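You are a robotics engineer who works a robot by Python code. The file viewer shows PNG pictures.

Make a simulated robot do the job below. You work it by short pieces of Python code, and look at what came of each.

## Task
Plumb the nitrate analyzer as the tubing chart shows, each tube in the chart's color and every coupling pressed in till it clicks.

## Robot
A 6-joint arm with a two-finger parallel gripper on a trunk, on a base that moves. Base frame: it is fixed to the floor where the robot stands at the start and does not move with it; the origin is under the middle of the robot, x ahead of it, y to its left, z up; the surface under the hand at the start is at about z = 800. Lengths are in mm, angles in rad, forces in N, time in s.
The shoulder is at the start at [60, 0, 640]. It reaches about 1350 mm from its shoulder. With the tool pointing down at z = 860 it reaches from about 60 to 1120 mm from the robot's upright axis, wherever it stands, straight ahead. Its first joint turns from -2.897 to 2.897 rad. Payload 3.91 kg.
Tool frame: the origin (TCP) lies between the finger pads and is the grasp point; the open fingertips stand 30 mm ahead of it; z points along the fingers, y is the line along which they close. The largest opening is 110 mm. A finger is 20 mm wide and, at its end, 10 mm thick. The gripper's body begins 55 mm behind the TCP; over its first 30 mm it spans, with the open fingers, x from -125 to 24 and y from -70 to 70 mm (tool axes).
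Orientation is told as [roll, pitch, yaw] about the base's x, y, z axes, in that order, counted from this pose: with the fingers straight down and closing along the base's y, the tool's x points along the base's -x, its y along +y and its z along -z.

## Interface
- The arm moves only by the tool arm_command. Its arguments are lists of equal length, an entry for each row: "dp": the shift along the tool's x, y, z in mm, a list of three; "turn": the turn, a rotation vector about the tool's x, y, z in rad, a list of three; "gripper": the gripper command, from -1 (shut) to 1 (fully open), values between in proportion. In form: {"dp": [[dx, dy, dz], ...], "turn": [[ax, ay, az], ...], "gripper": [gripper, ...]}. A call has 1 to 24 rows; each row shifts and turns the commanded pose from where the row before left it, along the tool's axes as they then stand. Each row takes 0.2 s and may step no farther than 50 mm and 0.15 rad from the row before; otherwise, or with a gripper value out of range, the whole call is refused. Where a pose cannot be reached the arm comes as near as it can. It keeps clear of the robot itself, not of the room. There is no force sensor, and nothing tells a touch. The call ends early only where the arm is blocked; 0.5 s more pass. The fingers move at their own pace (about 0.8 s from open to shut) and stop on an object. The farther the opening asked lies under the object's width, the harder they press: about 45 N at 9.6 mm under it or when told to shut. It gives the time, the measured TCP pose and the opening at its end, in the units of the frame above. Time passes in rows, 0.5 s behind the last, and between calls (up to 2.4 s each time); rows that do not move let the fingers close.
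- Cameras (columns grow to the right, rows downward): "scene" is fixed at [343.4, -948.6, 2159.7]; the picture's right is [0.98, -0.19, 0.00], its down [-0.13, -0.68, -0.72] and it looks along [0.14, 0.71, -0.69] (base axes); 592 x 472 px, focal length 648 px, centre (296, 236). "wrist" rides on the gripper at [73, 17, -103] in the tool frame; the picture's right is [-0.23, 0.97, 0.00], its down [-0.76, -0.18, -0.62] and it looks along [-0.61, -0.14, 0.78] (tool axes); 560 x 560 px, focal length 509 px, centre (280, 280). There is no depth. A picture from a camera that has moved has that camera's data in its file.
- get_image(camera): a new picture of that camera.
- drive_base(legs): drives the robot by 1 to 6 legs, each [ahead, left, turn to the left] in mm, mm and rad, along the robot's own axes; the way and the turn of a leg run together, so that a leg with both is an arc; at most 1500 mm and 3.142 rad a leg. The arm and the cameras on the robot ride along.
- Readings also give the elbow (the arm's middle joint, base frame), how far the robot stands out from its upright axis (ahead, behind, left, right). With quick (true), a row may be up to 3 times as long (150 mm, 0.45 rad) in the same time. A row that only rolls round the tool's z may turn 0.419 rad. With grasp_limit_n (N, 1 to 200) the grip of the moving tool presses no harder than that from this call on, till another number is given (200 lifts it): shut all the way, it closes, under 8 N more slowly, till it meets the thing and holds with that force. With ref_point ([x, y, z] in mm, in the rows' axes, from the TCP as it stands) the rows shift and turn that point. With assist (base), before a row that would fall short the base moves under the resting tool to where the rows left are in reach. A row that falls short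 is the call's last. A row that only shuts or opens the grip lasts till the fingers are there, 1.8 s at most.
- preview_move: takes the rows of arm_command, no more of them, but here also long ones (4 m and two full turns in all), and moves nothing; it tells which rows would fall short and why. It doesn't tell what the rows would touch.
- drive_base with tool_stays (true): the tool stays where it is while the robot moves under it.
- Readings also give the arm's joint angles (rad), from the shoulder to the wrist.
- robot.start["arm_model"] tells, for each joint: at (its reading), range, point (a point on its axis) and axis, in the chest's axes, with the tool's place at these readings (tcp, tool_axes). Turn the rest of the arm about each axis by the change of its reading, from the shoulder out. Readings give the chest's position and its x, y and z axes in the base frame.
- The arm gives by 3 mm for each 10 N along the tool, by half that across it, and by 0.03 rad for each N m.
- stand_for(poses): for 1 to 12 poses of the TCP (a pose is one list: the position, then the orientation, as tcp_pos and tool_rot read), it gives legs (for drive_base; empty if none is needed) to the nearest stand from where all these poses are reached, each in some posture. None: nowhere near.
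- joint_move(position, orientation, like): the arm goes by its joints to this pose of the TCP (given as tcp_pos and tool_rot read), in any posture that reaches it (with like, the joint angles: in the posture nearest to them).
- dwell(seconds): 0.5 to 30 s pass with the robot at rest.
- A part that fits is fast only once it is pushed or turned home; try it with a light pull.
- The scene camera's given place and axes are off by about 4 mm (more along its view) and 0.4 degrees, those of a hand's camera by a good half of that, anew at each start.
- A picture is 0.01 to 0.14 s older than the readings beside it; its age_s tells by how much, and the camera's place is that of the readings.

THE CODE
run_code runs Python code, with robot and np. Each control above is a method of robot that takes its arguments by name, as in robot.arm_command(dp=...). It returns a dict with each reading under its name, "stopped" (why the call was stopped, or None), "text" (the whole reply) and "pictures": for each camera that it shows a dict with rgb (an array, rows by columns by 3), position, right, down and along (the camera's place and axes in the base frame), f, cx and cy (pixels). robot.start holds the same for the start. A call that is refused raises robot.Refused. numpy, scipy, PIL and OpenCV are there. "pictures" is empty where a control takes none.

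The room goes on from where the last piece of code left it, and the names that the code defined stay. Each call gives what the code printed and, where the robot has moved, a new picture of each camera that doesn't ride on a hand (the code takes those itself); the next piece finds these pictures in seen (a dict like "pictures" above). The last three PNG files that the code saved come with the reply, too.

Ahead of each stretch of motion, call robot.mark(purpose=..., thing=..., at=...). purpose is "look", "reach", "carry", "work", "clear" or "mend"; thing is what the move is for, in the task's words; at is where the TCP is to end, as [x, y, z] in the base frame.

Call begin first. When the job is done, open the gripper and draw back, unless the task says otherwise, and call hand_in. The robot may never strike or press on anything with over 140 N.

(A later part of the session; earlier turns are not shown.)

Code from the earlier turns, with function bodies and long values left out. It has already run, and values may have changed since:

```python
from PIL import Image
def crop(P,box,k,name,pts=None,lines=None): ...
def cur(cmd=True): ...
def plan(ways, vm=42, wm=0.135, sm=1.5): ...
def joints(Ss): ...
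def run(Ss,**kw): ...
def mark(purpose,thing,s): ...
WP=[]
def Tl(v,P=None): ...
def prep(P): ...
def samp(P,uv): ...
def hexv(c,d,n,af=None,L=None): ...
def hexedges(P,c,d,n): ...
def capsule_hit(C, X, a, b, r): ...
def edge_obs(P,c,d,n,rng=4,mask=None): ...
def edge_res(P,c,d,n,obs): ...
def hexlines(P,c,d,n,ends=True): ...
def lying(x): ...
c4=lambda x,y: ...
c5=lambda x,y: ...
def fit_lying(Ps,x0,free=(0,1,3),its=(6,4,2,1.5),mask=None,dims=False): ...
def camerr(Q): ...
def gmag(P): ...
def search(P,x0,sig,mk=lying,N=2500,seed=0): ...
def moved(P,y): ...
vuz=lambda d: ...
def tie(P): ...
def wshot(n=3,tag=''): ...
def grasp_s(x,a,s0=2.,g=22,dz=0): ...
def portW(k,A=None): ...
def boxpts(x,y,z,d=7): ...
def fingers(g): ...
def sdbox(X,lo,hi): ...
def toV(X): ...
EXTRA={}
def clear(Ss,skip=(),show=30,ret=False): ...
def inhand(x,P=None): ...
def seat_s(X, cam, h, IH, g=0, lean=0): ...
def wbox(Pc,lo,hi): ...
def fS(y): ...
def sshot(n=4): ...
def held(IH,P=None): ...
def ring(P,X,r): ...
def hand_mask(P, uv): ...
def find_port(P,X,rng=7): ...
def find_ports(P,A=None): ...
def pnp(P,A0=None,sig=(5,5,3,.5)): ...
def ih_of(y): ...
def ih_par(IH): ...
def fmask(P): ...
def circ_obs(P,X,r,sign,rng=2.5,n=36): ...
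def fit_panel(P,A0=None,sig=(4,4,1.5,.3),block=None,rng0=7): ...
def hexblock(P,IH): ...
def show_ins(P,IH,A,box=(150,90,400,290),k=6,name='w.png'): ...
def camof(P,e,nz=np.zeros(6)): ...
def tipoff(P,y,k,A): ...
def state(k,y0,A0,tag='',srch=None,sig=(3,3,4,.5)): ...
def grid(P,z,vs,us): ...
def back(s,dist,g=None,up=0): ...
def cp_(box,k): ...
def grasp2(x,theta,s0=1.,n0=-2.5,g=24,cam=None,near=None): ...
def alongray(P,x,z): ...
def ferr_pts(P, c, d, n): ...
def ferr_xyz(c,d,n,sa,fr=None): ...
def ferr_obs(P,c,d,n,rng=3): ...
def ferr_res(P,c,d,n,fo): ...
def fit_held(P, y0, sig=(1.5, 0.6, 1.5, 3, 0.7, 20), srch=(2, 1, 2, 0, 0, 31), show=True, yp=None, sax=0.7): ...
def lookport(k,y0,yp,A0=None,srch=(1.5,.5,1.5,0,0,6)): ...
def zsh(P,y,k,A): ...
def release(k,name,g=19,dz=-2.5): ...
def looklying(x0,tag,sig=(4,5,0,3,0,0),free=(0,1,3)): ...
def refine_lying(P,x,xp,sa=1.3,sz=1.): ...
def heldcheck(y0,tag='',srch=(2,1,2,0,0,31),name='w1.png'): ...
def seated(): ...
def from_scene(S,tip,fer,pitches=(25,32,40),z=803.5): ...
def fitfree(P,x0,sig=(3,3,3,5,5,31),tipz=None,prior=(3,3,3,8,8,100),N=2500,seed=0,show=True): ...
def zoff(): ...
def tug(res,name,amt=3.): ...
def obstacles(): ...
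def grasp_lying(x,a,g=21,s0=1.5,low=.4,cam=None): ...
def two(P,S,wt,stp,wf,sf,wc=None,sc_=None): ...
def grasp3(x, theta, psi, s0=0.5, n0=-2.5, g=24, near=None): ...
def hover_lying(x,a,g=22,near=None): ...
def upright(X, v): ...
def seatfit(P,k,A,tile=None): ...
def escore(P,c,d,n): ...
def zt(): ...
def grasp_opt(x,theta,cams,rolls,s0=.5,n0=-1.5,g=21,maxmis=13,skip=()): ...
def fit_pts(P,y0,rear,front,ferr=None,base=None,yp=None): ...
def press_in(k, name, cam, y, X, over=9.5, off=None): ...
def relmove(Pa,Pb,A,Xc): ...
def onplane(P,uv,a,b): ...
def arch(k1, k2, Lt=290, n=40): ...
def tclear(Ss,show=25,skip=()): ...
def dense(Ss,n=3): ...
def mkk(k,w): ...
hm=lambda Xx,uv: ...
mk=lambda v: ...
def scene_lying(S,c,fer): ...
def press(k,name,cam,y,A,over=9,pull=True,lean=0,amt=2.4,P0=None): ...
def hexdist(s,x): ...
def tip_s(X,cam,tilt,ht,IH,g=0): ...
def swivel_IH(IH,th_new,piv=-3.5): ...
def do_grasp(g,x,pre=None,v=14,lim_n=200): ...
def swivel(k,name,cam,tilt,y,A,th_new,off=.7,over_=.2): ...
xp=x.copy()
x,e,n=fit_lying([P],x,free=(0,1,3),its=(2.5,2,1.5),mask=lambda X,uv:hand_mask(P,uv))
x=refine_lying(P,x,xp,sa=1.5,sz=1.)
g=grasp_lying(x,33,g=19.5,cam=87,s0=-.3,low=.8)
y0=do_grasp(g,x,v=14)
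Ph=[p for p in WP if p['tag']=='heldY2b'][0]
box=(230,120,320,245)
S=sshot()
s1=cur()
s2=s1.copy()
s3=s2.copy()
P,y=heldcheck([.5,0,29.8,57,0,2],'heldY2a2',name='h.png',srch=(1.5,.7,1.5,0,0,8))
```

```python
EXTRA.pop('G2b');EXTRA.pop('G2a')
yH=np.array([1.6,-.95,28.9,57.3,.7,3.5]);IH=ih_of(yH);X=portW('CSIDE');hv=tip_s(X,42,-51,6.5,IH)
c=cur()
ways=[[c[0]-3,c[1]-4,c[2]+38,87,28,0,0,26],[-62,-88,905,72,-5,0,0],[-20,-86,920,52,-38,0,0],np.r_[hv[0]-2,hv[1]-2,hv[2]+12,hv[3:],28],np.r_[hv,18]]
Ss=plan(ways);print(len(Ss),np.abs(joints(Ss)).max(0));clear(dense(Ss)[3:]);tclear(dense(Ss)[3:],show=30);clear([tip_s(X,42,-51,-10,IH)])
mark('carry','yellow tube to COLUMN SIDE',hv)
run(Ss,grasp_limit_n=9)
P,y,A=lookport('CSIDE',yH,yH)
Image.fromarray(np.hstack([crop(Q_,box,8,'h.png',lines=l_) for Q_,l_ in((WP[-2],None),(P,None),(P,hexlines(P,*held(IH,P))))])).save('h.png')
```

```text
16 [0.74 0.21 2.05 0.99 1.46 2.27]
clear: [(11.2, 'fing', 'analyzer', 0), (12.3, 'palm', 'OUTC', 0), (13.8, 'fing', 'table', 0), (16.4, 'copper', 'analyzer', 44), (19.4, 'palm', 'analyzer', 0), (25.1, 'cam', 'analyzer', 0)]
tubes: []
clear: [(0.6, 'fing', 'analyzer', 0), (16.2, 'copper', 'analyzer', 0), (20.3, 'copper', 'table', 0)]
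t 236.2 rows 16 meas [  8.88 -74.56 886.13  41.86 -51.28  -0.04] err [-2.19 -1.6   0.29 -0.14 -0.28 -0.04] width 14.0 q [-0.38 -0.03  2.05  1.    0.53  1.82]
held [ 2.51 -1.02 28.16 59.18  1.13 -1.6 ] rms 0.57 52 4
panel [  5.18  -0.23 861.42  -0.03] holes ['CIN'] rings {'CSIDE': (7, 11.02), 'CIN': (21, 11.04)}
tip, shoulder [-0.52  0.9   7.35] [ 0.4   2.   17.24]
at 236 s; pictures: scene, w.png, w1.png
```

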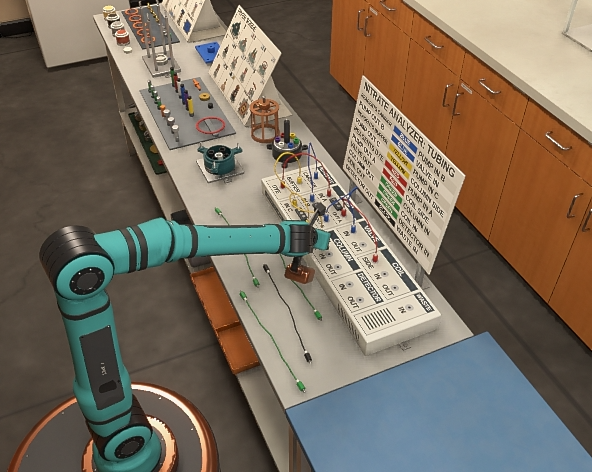

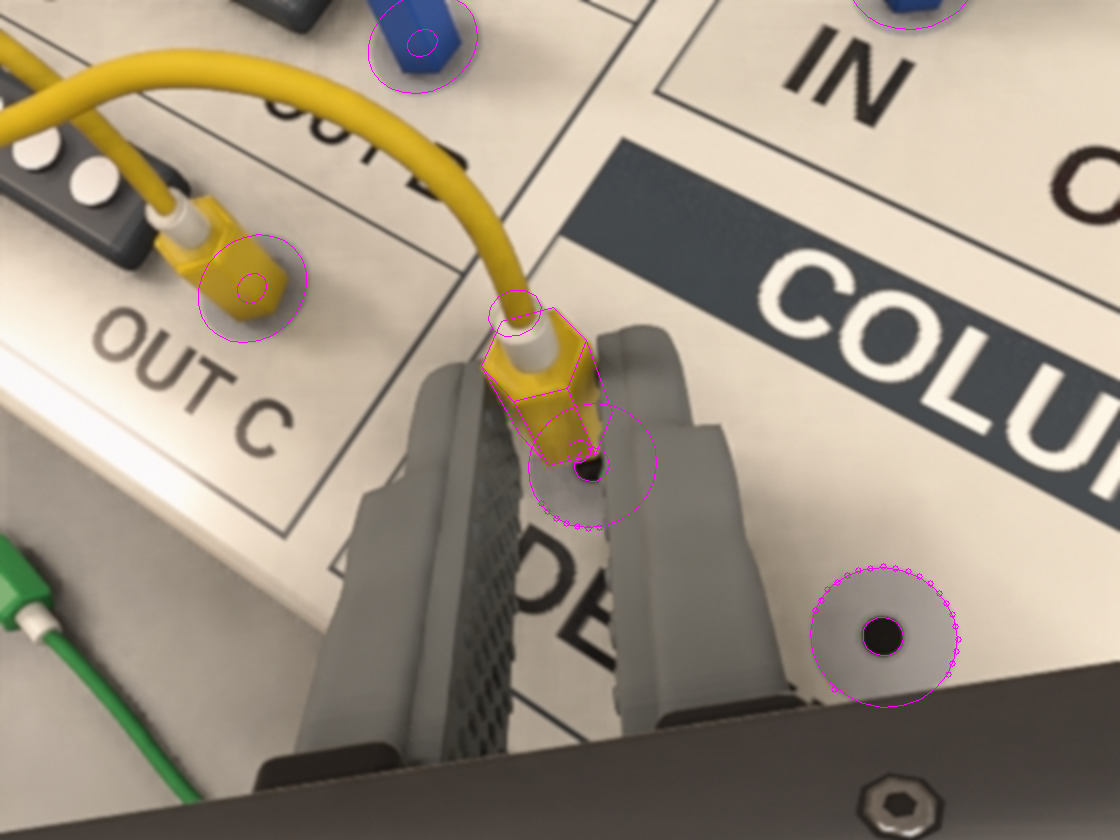

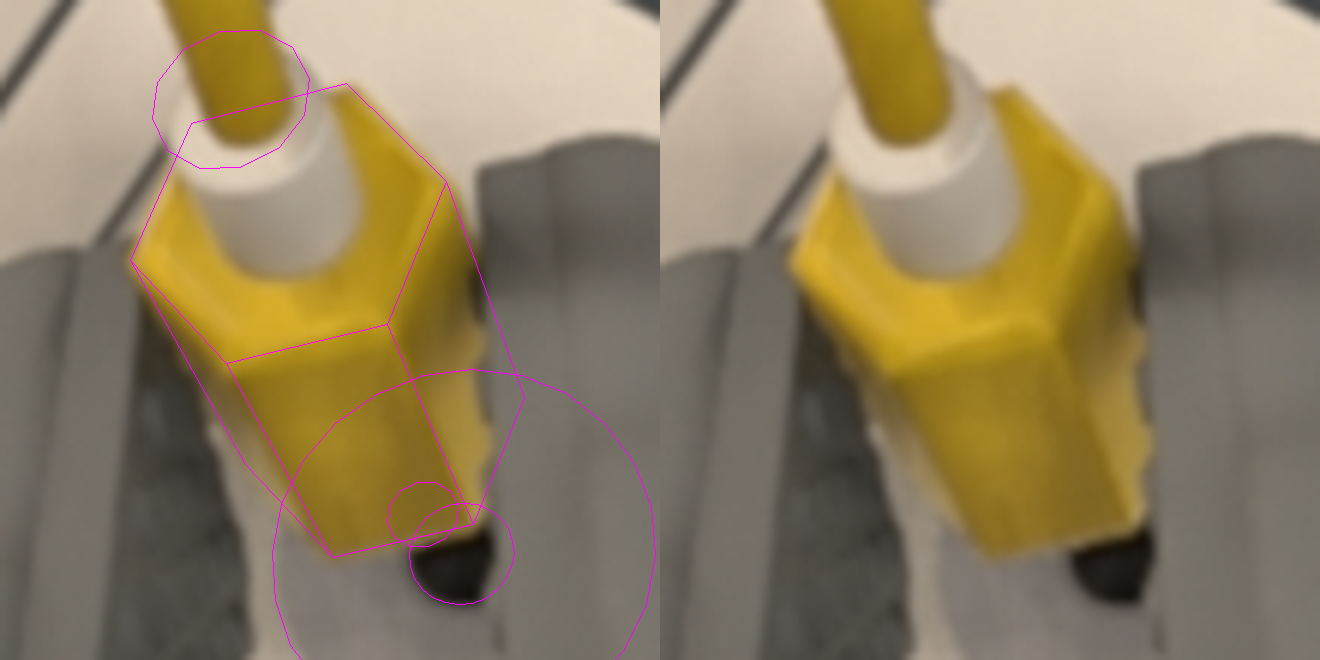

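```python
print(tipoff(P,yH,'CSIDE',A));Pv=P
P,y2,A2=swivel('CSIDE','yellow coupling into COLUMN SIDE',42,-51,yH,A,50,over_=1.3)
Image.fromarray(np.hstack([crop(Q_,box,9,'w1.png') for Q_ in(Pv,P)])).save('w1.png')
```

```text
(array([-0.08,  1.4 ,  6.08]), array([ 0.65,  2.23, 16.02]))
t 237.5 rows 5 meas [  7.39 -77.05 877.47  42.   -50.13   0.07] err [-0.78 -0.    1.37 -0.   -0.13  0.07] width 14.0 q [-0.37 -0.03  2.06  0.98  0.53  1.83]
expected [ 1.86 -0.95 29.26 50.    0.    3.5 ]
held [ 2.4  -1.15 29.4  56.85  1.02 -0.92] rms 0.47 48 4
panel [  4.55   0.56 862.08   0.01] holes ['CIN'] rings {'CSIDE': (4, 11.01), 'CIN': (28, 11.02)}
tip, shoulder [-1.93 -2.92 -4.  ] [-1.16 -1.99  5.92]
at 237 s; pictures: scene, w.png, w1.png
```

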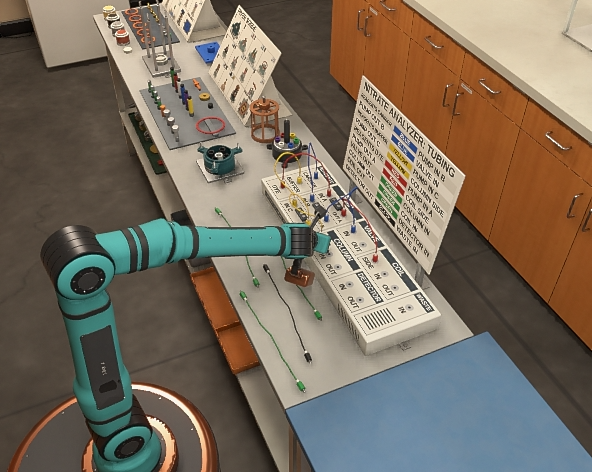

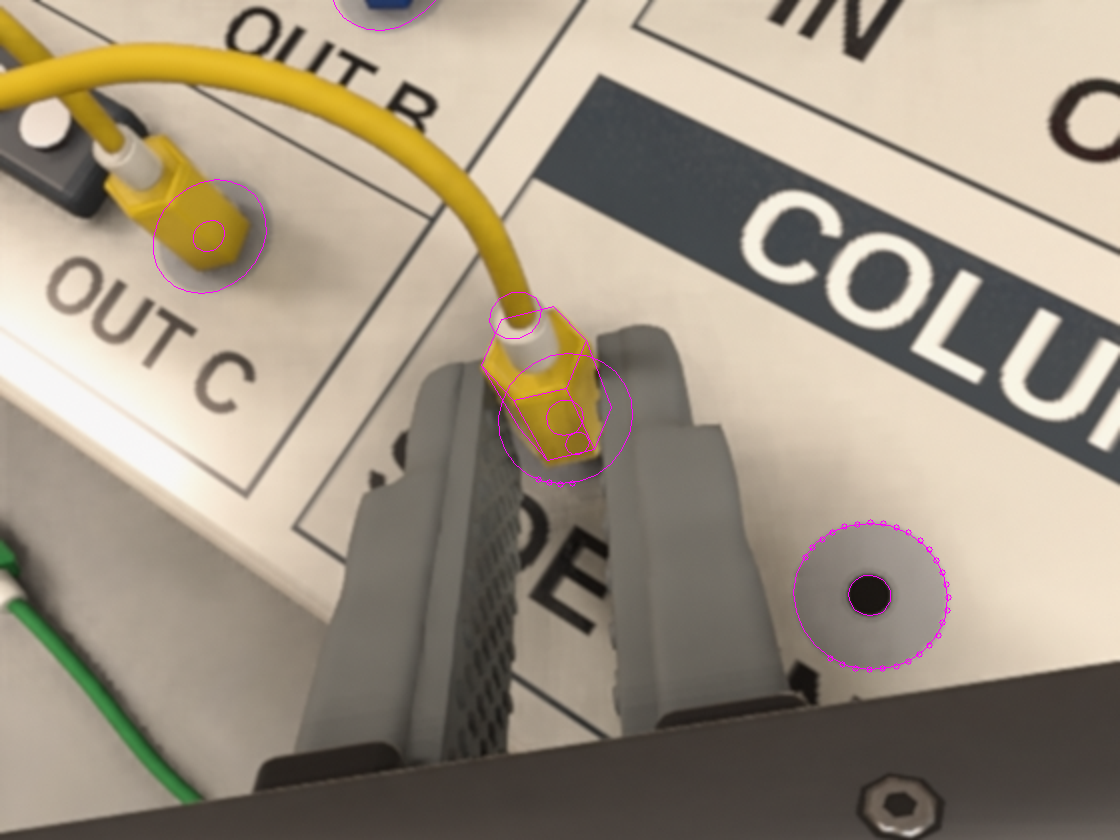

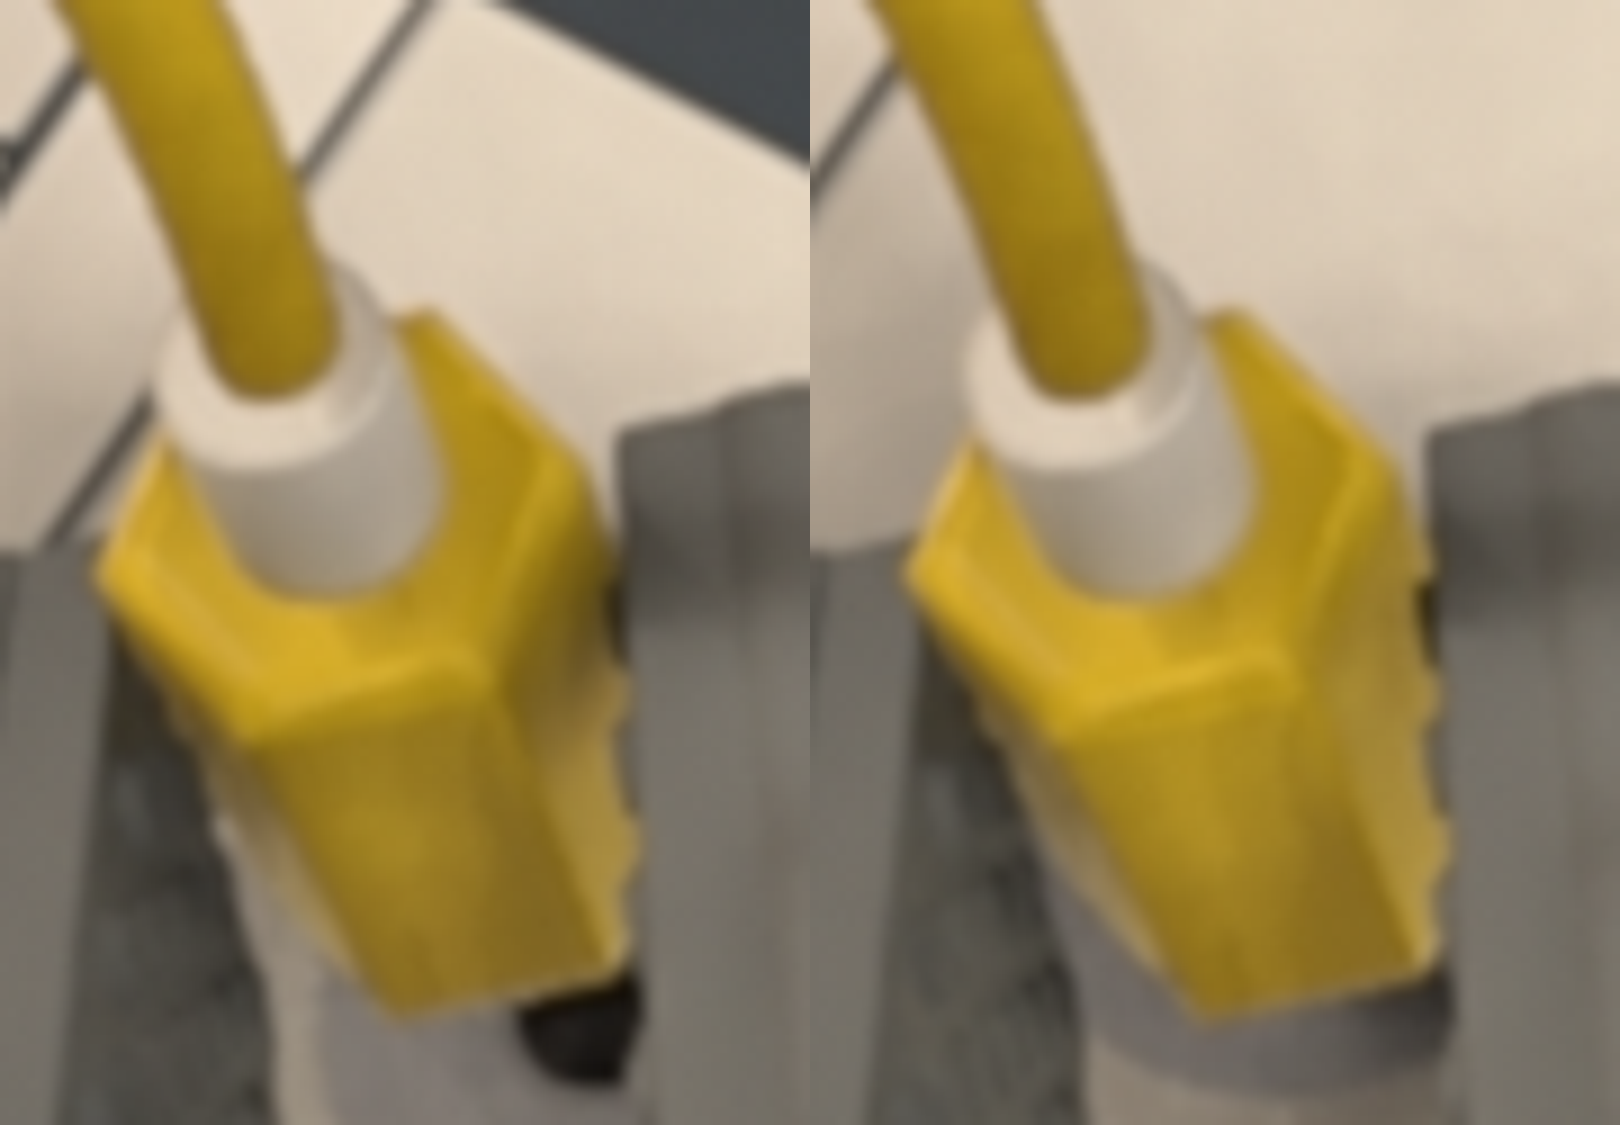

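```python
yT=np.array([2.75,-.72,26.8,57.3,.7,3.5]);IH=ih_of(yT);Am=A2.copy();Am[:2]=.35*A[:2]+.65*A2[:2];Am[3]=A2[3]
X=portW('CSIDE',Am);X[2]=861.4;print('now',tipoff(P,yT,'CSIDE',np.r_[A2[:2],861.2,A2[3]]))
c=cur();c[2]+=2.2
s1=tip_s(X,42,-56,1.8,IH);clear([tip_s(X,42,-56,-7.5,IH)])
mark('mend','yellow coupling into COLUMN SIDE',tip_s(X,42,-56,-7.5,IH))
run(plan([np.r_[c,5],np.r_[s1,4]],sm=.7,wm=.05),grasp_limit_n=200)
P=wshot(tag='hovCSIDE2');A3=fit_panel(P,A2,sig=(4,4,1.,.3),block=hexblock(P,IH));print(tipoff(P,yT,'CSIDE',A3));show_ins(P,IH,A3,box=(220,120,340,260),k=8,name='w1.png')
```

```text
now (array([-3.14, -4.45, -1.17]), array([-2.28, -3.51,  8.75]))
clear: [(0.9, 'fing', 'analyzer', 0), (9.2, 'copper', 'table', 0), (15.2, 'copper', 'analyzer', 0)]
t 238.6 rows 4 meas [  8.93 -74.04 879.16  42.03 -56.32  -0.03] err [-1.34 -0.03 -0.36  0.03 -0.32 -0.03] width 13.5 q [-0.36 -0.03  2.1   1.25  0.51  1.57]
panel [  4.72  -0.19 862.29  -0.05] holes ['CIN'] rings {'CSIDE': (5, 10.98), 'CIN': (23, 11.03)}
(array([0.13, 0.48, 0.91]), array([ 0.22,  0.73, 10.9 ]))
at 239 s; pictures: scene, w1.png
```

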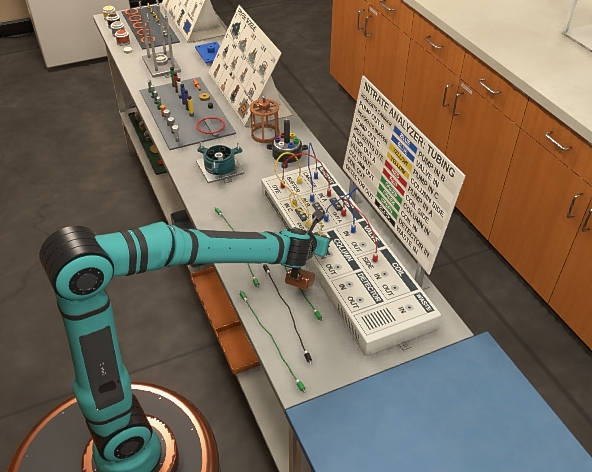

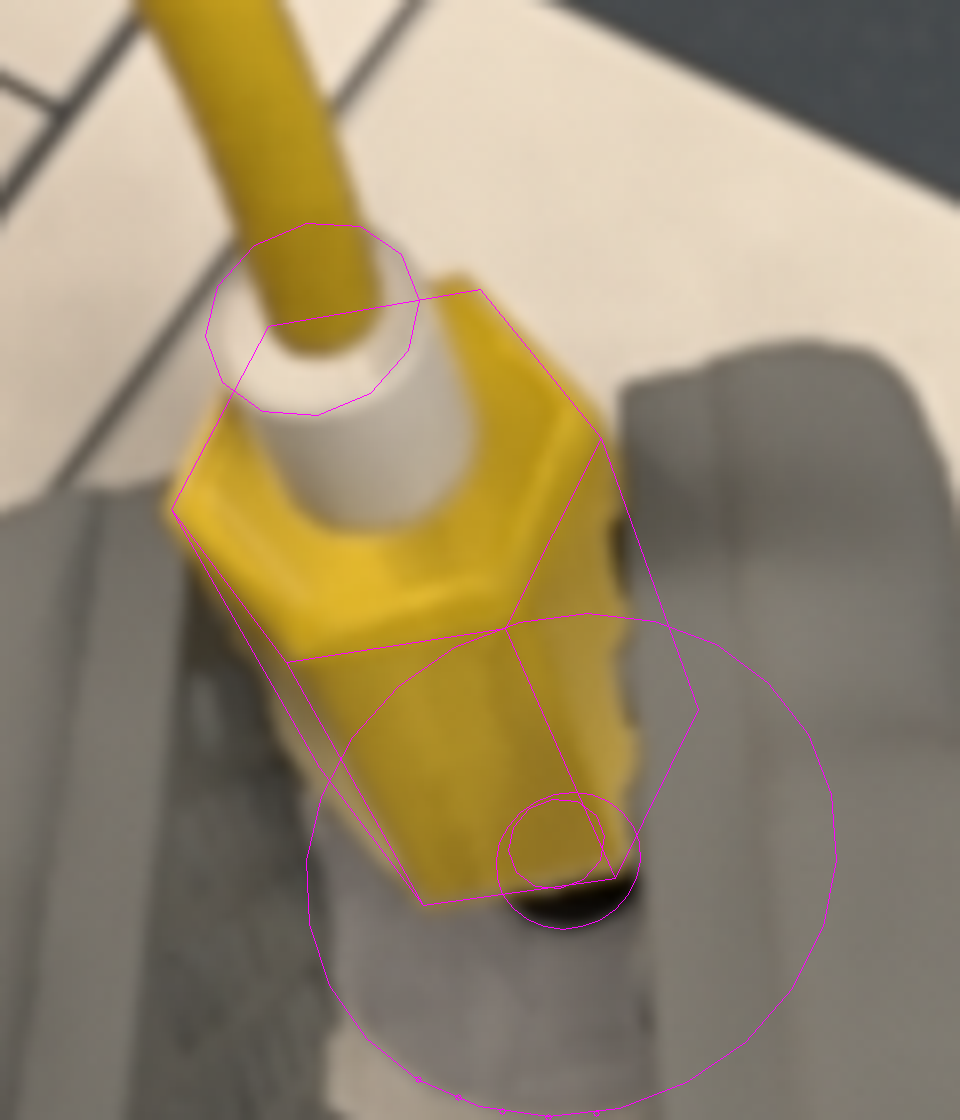

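```python
X=portW('CSIDE',.6*A3+.4*Am);X[2]=862.1;s2=seat_s(X,42,-.6,IH,lean=1.3);print(s2,cur())
mark('work','press yellow coupling into COLUMN SIDE',s2)
zc0=cur()[2]
run(plan([np.r_[s2,5]],sm=1))
P1=wshot(tag='midCSIDE');m=relmove(P,P1,A3,portW('CSIDE',A3));print('moved',m,'commanded',s2[2]-zc0,'shoulder now',10.9+m[2]);show_ins(P1,IH,np.r_[A3[:2],A3[2]-(m[2]-(s2[2]-zc0)),A3[3]],box=(220,120,340,260),k=8,name='w1.png')
```

```text
[ 10.11 -74.54 867.83  42.   -56.     0.     0.  ] [ 10.27 -74.01 879.52  42.   -56.     0.     0.  ]
t 239.7 rows 4 meas [  8.83 -75.17 872.69  41.88 -56.84  -0.09] err [-1.28 -0.63  4.86 -0.12 -0.84 -0.09] width 13.5 q [-0.36 -0.02  2.12  1.31  0.51  1.52]
moved [ 0.65 -0.03 -8.37  0.28 -0.46 -0.06] commanded -11.696679981923012 shoulder now 2.534291846446367
at 240 s; pictures: scene, w1.png
```

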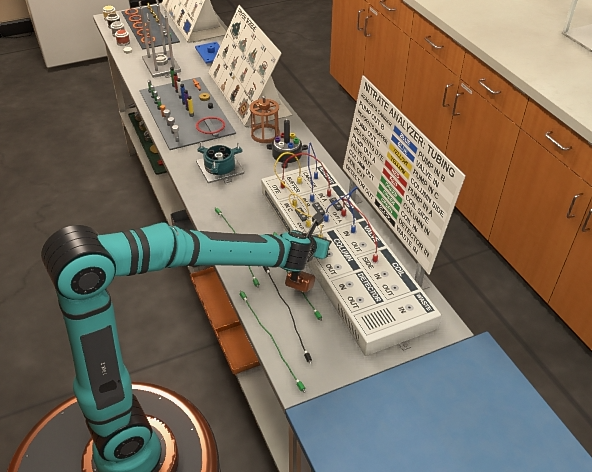

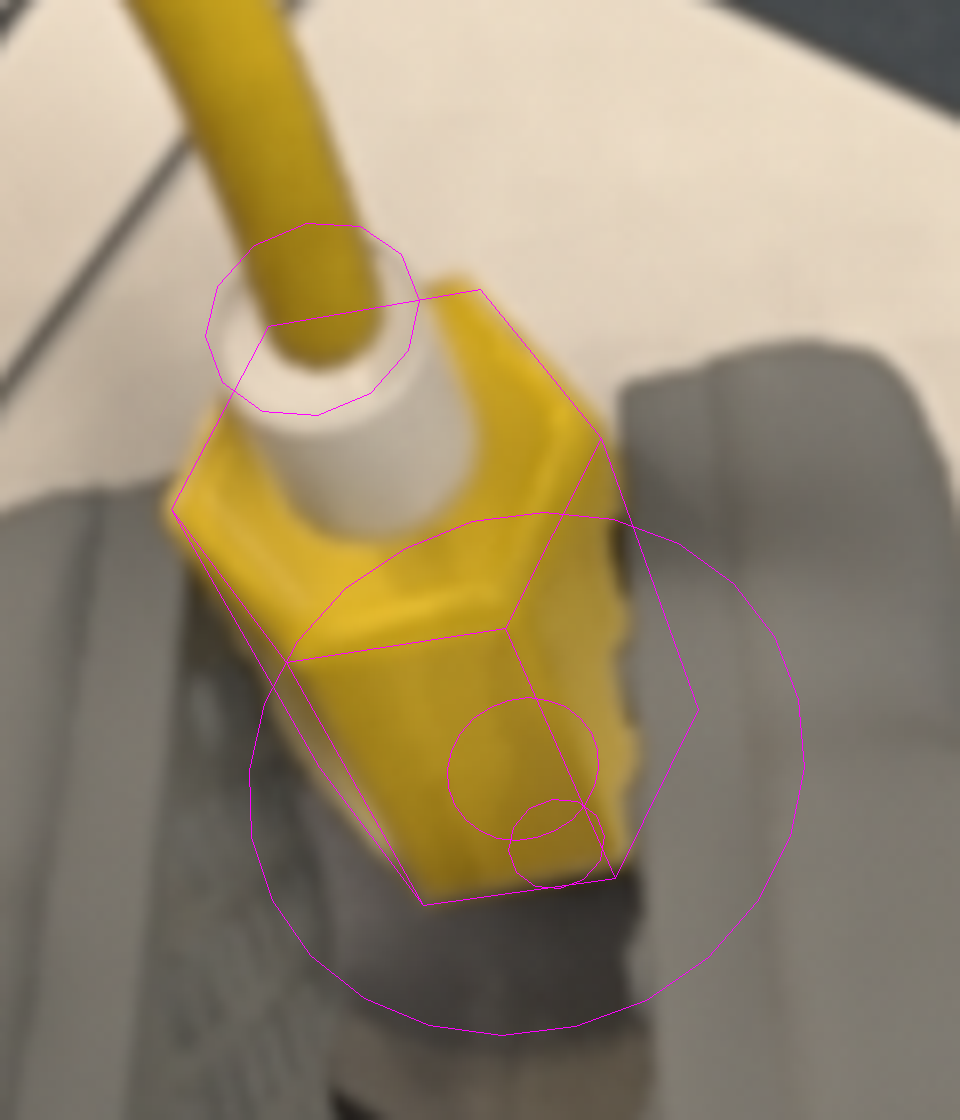

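```python
s3=cur();s3[2]-=1.5
run(np.array([s3]))
P2=wshot(tag='mid2CSIDE');m2=relmove(P1,P2,A3,portW('CSIDE',A3));print('moved',m2);zr=cur(False)[2]
zact=zc0+m[2]+m2[2];zact=.5*(zact+zr-.4);print('hand height (commanded frame)',zact)
s4=cur();s4[2]=zact;s5=s4.copy();s5[6]=17.5
s6=s5.copy();s6[2]+=3.8;s6[4]=-51;s6[:2]+=.3*np.array([np.cos(np.radians(42)),np.sin(np.radians(42))]);s7=s6.copy();s7[6]=0
mark('work','press yellow coupling home in COLUMN SIDE',np.r_[s7[:2],s7[2]-2,s7[3:]])
run(np.array([s4,s5,s6,s7,s7]))
Pb=wshot(tag='CSIDEshut')
Image.fromarray(np.hstack([crop(Q_,box,9,'w1.png') for Q_ in(P2,Pb)])).save('w1.png')
```

```text
t 240.3 rows 1 meas [  8.27 -74.3  869.12  42.1  -57.12  -0.06] err [-1.83  0.24  2.79  0.1  -1.12 -0.06] width 13.5 q [-0.36 -0.02  2.12  1.32  0.51  1.5 ]
moved [-0.04 -0.03 -0.88  0.1  -0.21  0.09]
hand height (commanded frame) 869.4962282598744
t 241.9 rows 5 meas [  8.12 -75.8  873.71  41.95 -51.22   0.04] err [-2.21 -1.46  0.41 -0.05 -0.22  0.04] width 13.5 q [-0.38 -0.02  2.07  1.04  0.52  1.78]
at 242 s; pictures: scene, w1.png
```

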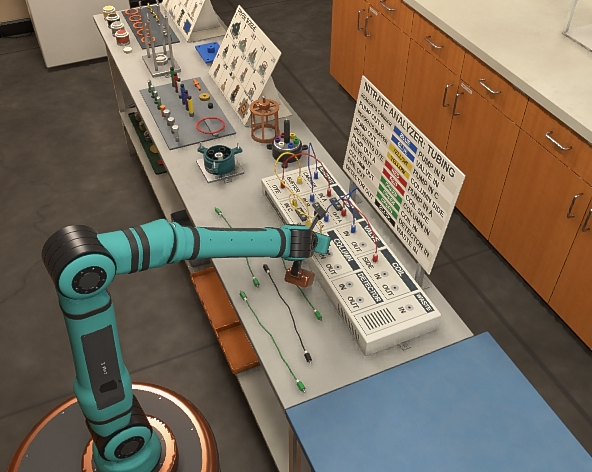

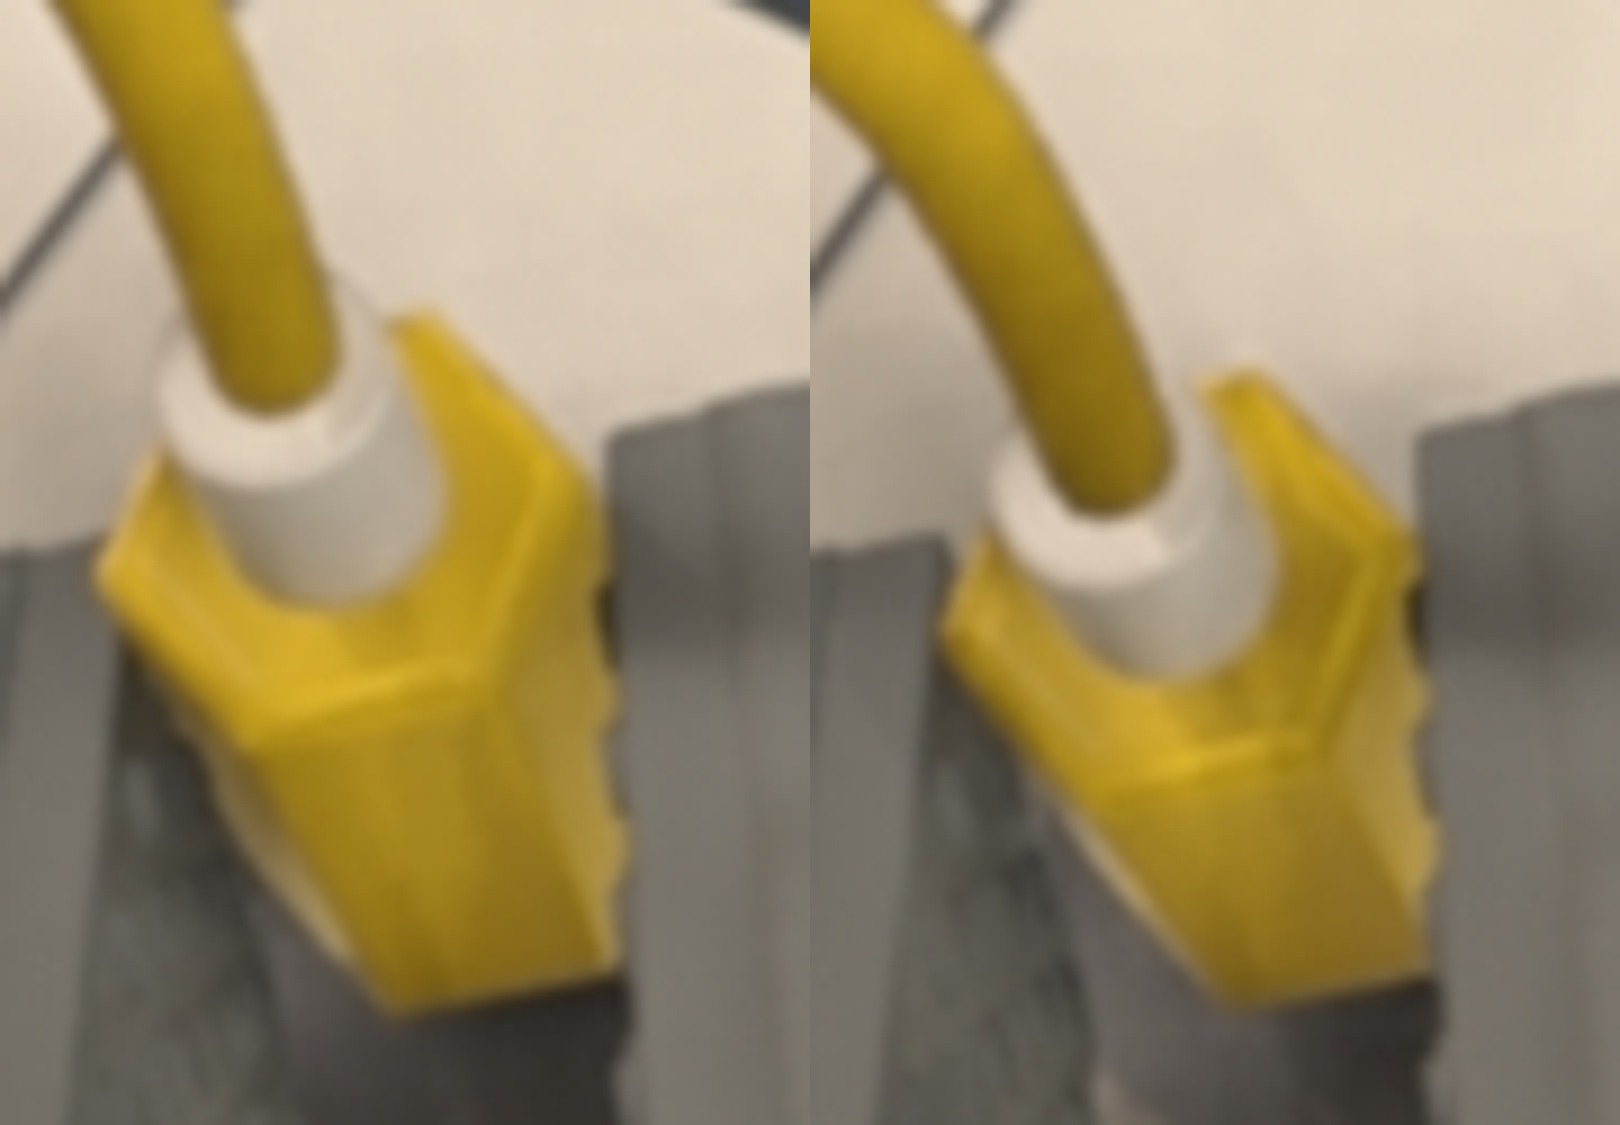

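```python
sb=cur();s8=sb.copy();s8[2]-=8
run(plan([np.r_[s8,6]],sm=1))
Pc=wshot(tag='CSIDEpress');Ab=A3.copy();Ab[2]=862;Xb=portW('CSIDE',Ab);m=relmove(Pb,Pc,Ab,Xb);print('press moved',m)
s9=sb.copy();s9[2]+=m[2]+2.2
mark('work','light pull on yellow coupling in COLUMN SIDE',s9)
run(plan([np.r_[s9,8]],sm=1))
Pd=wshot(tag='CSIDEpull');print('pull moved',relmove(Pc,Pd,Ab,Xb))
S=sshot();crop(S,(205,165,375,405),6,'w1.png');
```

```text
t 242.9 rows 3 meas [  7.59 -74.33 869.37  42.02 -51.85   0.18] err [-2.74  0.    4.07  0.02 -0.85  0.18] width 13.5 q [-0.37 -0.02  2.08  1.07  0.52  1.74]
press moved [ 0.18 -0.22 -4.08  0.44 -0.29  0.09]
t 244.4 rows 2 meas [  7.91 -75.7  872.54  41.87 -51.05   0.11] err [-2.42 -1.36  1.13 -0.13 -0.05  0.11] width 13.5 q [-0.38 -0.02  2.07  1.03  0.52  1.78]
pull moved [ 0.03  0.08  2.46 -0.57  0.51 -0.07]
at 244 s; pictures: scene, w1.png
```

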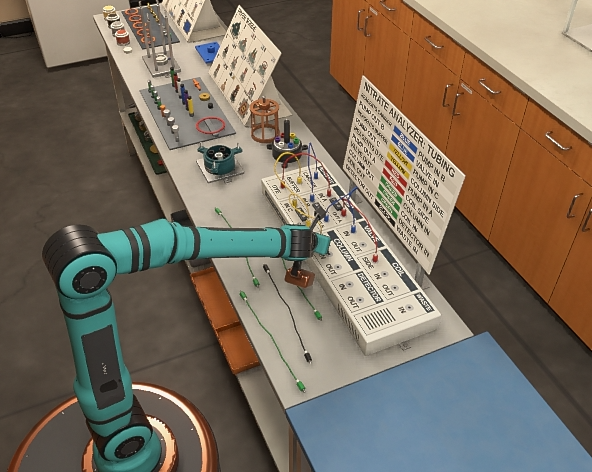

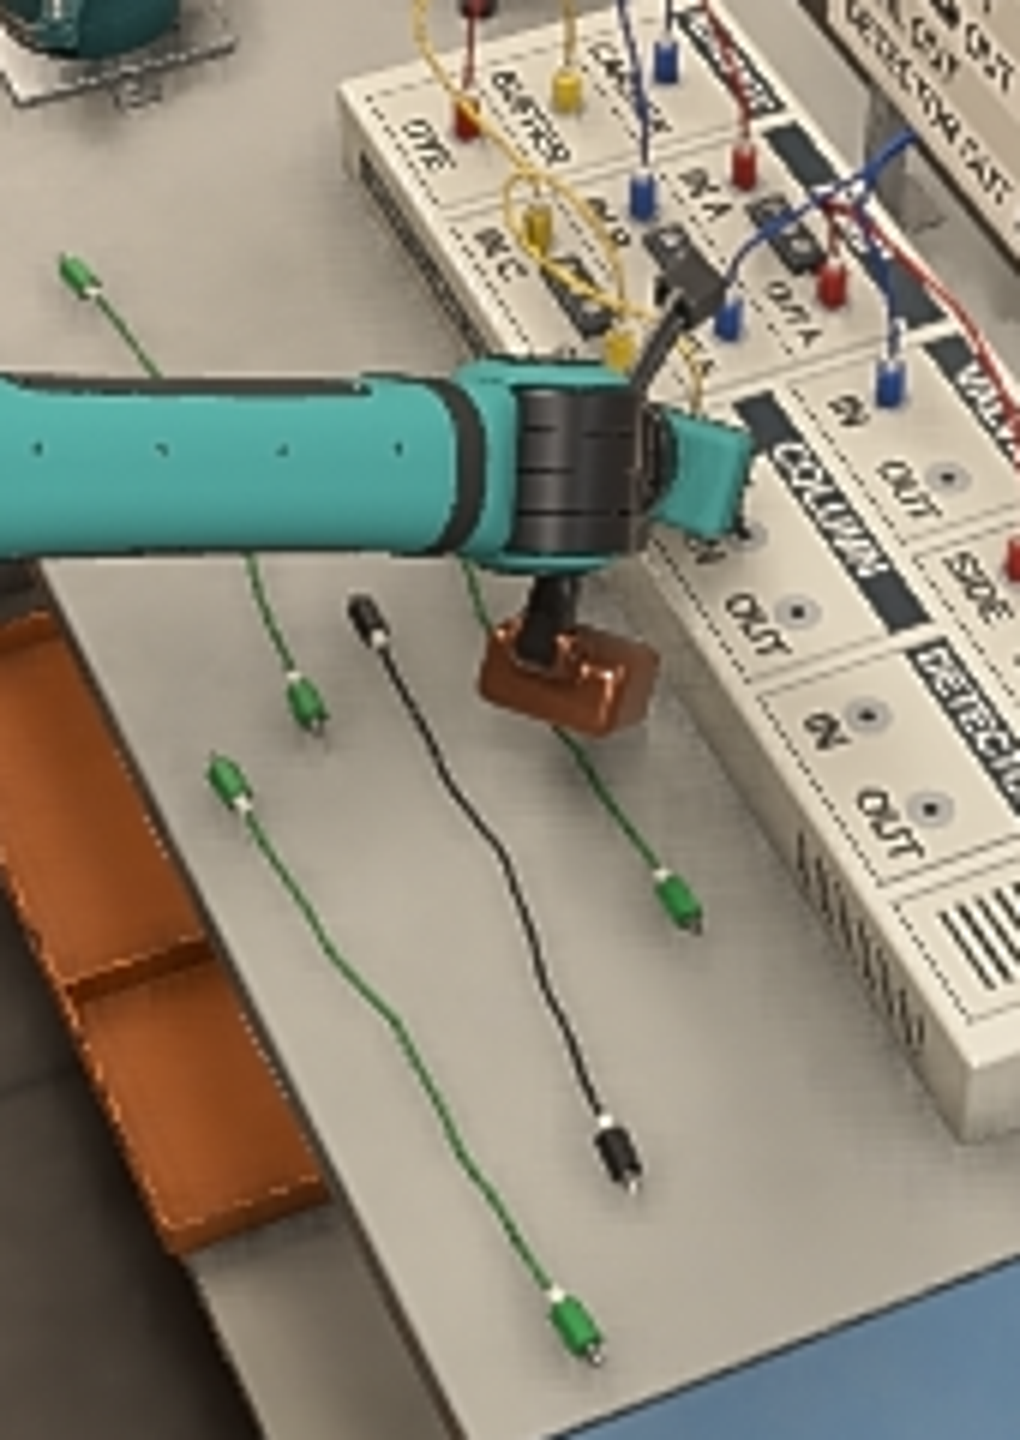

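```python
s1=cur();s1[6]=17.5;s2=s1.copy();s2[2]+=3.6;s2[4]=-45;s2[:2]+=.6*np.array([np.cos(np.radians(42)),np.sin(np.radians(42))]);s3=s2.copy();s3[6]=0
s4=s3.copy();s4[2]+=11
mark('mend','yellow coupling in COLUMN SIDE',s4)
run(np.array([s1,s2,s3,s3]))
Pg=wshot(tag='CSIDEshut2')
run(plan([np.r_[s4,10]],sm=1))
y0=np.array([-.5,-.5,29.8,45,0,2.]);P,y,A=lookport('CSIDE',y0,y0,A3,srch=(1.5,.4,1.5,2,0,5))
```

```text
t 246.2 rows 4 meas [  7.69 -75.05 878.06  42.07 -45.21   0.16] err [-3.08 -1.11  3.05  0.07 -0.21  0.16] width 12.5 q [-0.39 -0.02  2.02  0.78  0.58  2.03]
t 248.1 rows 3 meas [  8.71 -75.59 887.66  42.   -45.21   0.2 ] err [-2.07 -1.66  1.65 -0.   -0.21  0.2 ] width 12.4 q [-0.39 -0.02  2.    0.76  0.59  2.05]
held [-0.72  0.03 30.34 45.31  0.44 -0.99] rms 0.51 48 9
panel [  4.92   1.53 862.55  -0.04] holes ['CIN'] rings {'CSIDE': (4, 11.02), 'CIN': (29, 11.0)}
tip, shoulder [ 1.76 -0.86  2.32] [ 1.75 -0.76 12.32]
at 248 s; pictures: scene, w.png, w1.png
```

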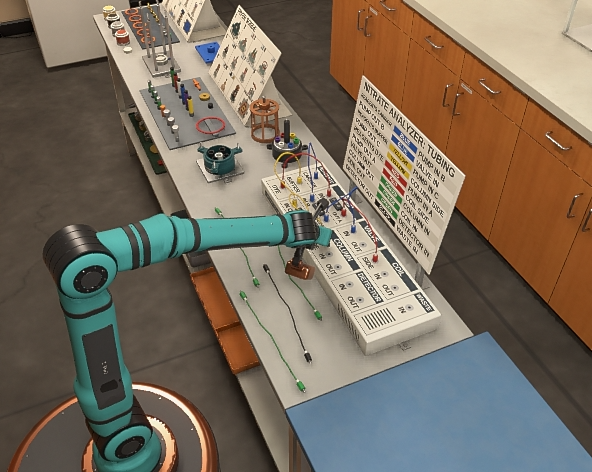

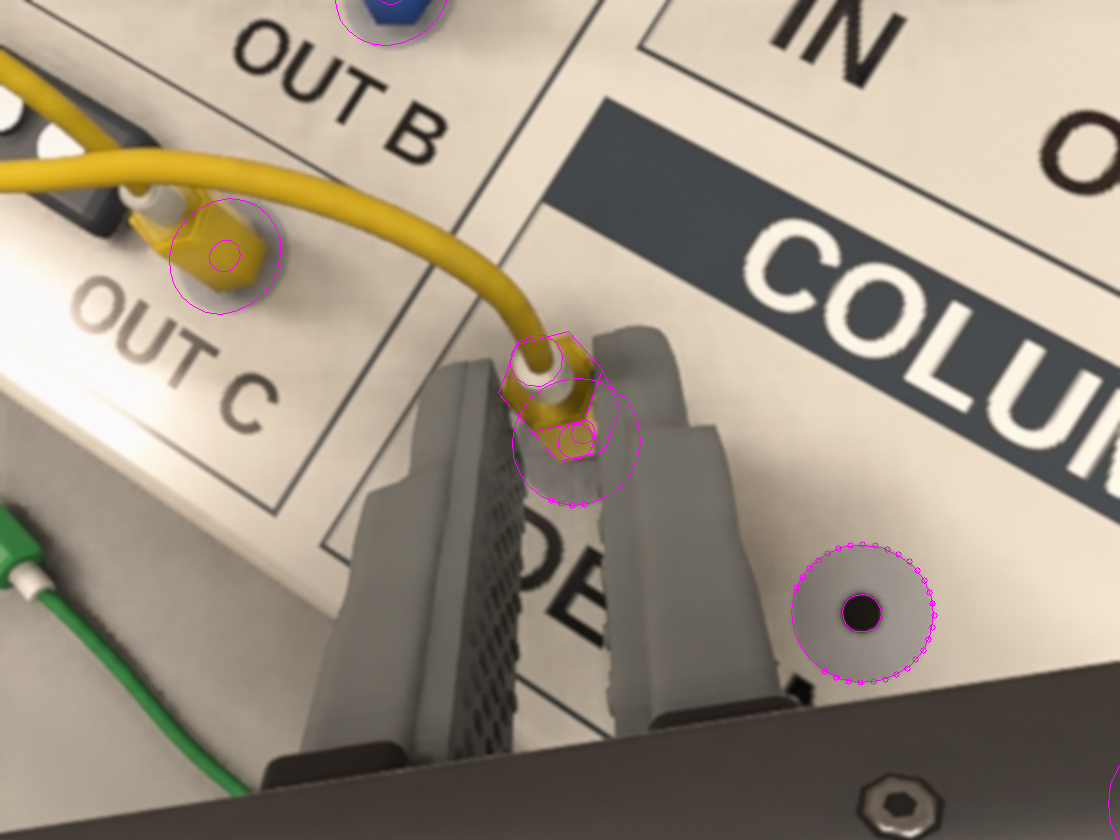

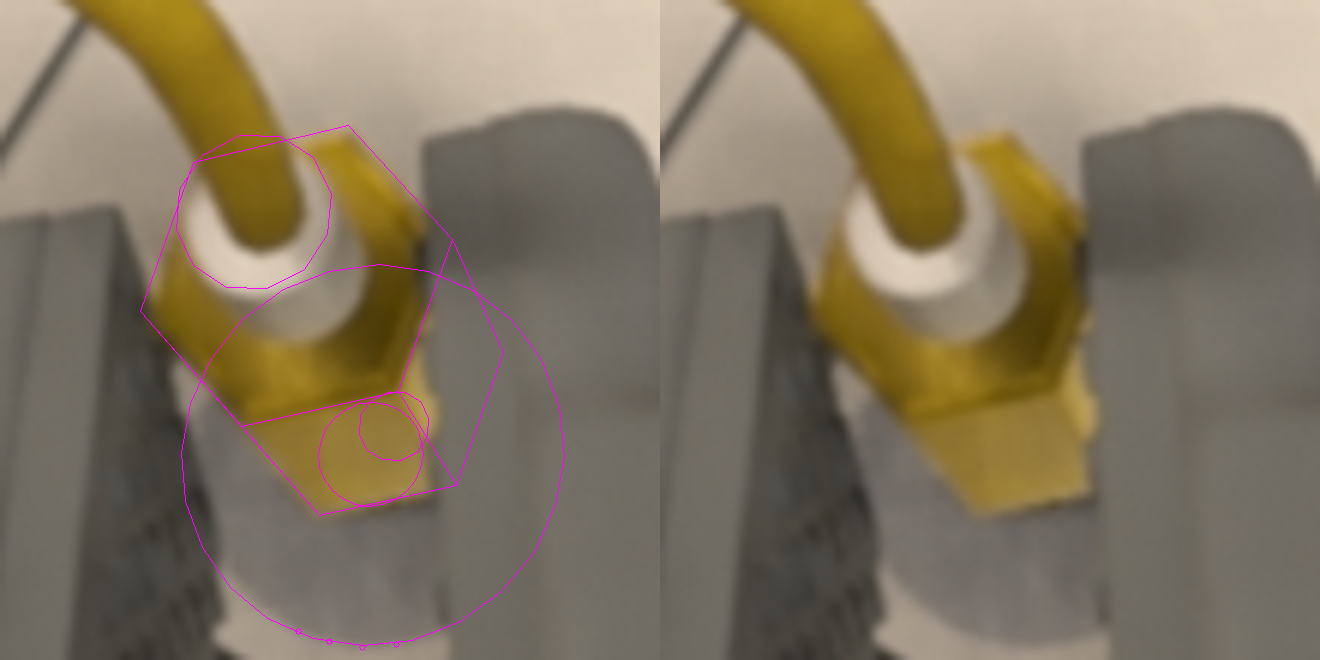

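```python
Po=[p for p in WP if p['tag']=='OUTCshut'][0]
Image.fromarray(np.hstack([crop(Q_,(235,150,315,245),6,'w1.png') for Q_ in(Pb,Pd,Pg,P)])).save('w1.png')
print(relmove(Pd,Pg,Ab,Xb),relmove(Pg,P,Ab,Xb))
Image.fromarray(np.hstack([crop(Q_,(235,150,315,245),12,'w.png') for Q_ in(Pd,Pg)])).save('w.png')
```

```text
[-1.71 -1.51  6.11 -3.75  4.36  0.09] [ 1.51 -0.09  8.54 -0.03  0.13 -0.02]
at 248 s; pictures: w1.png, w.png
```

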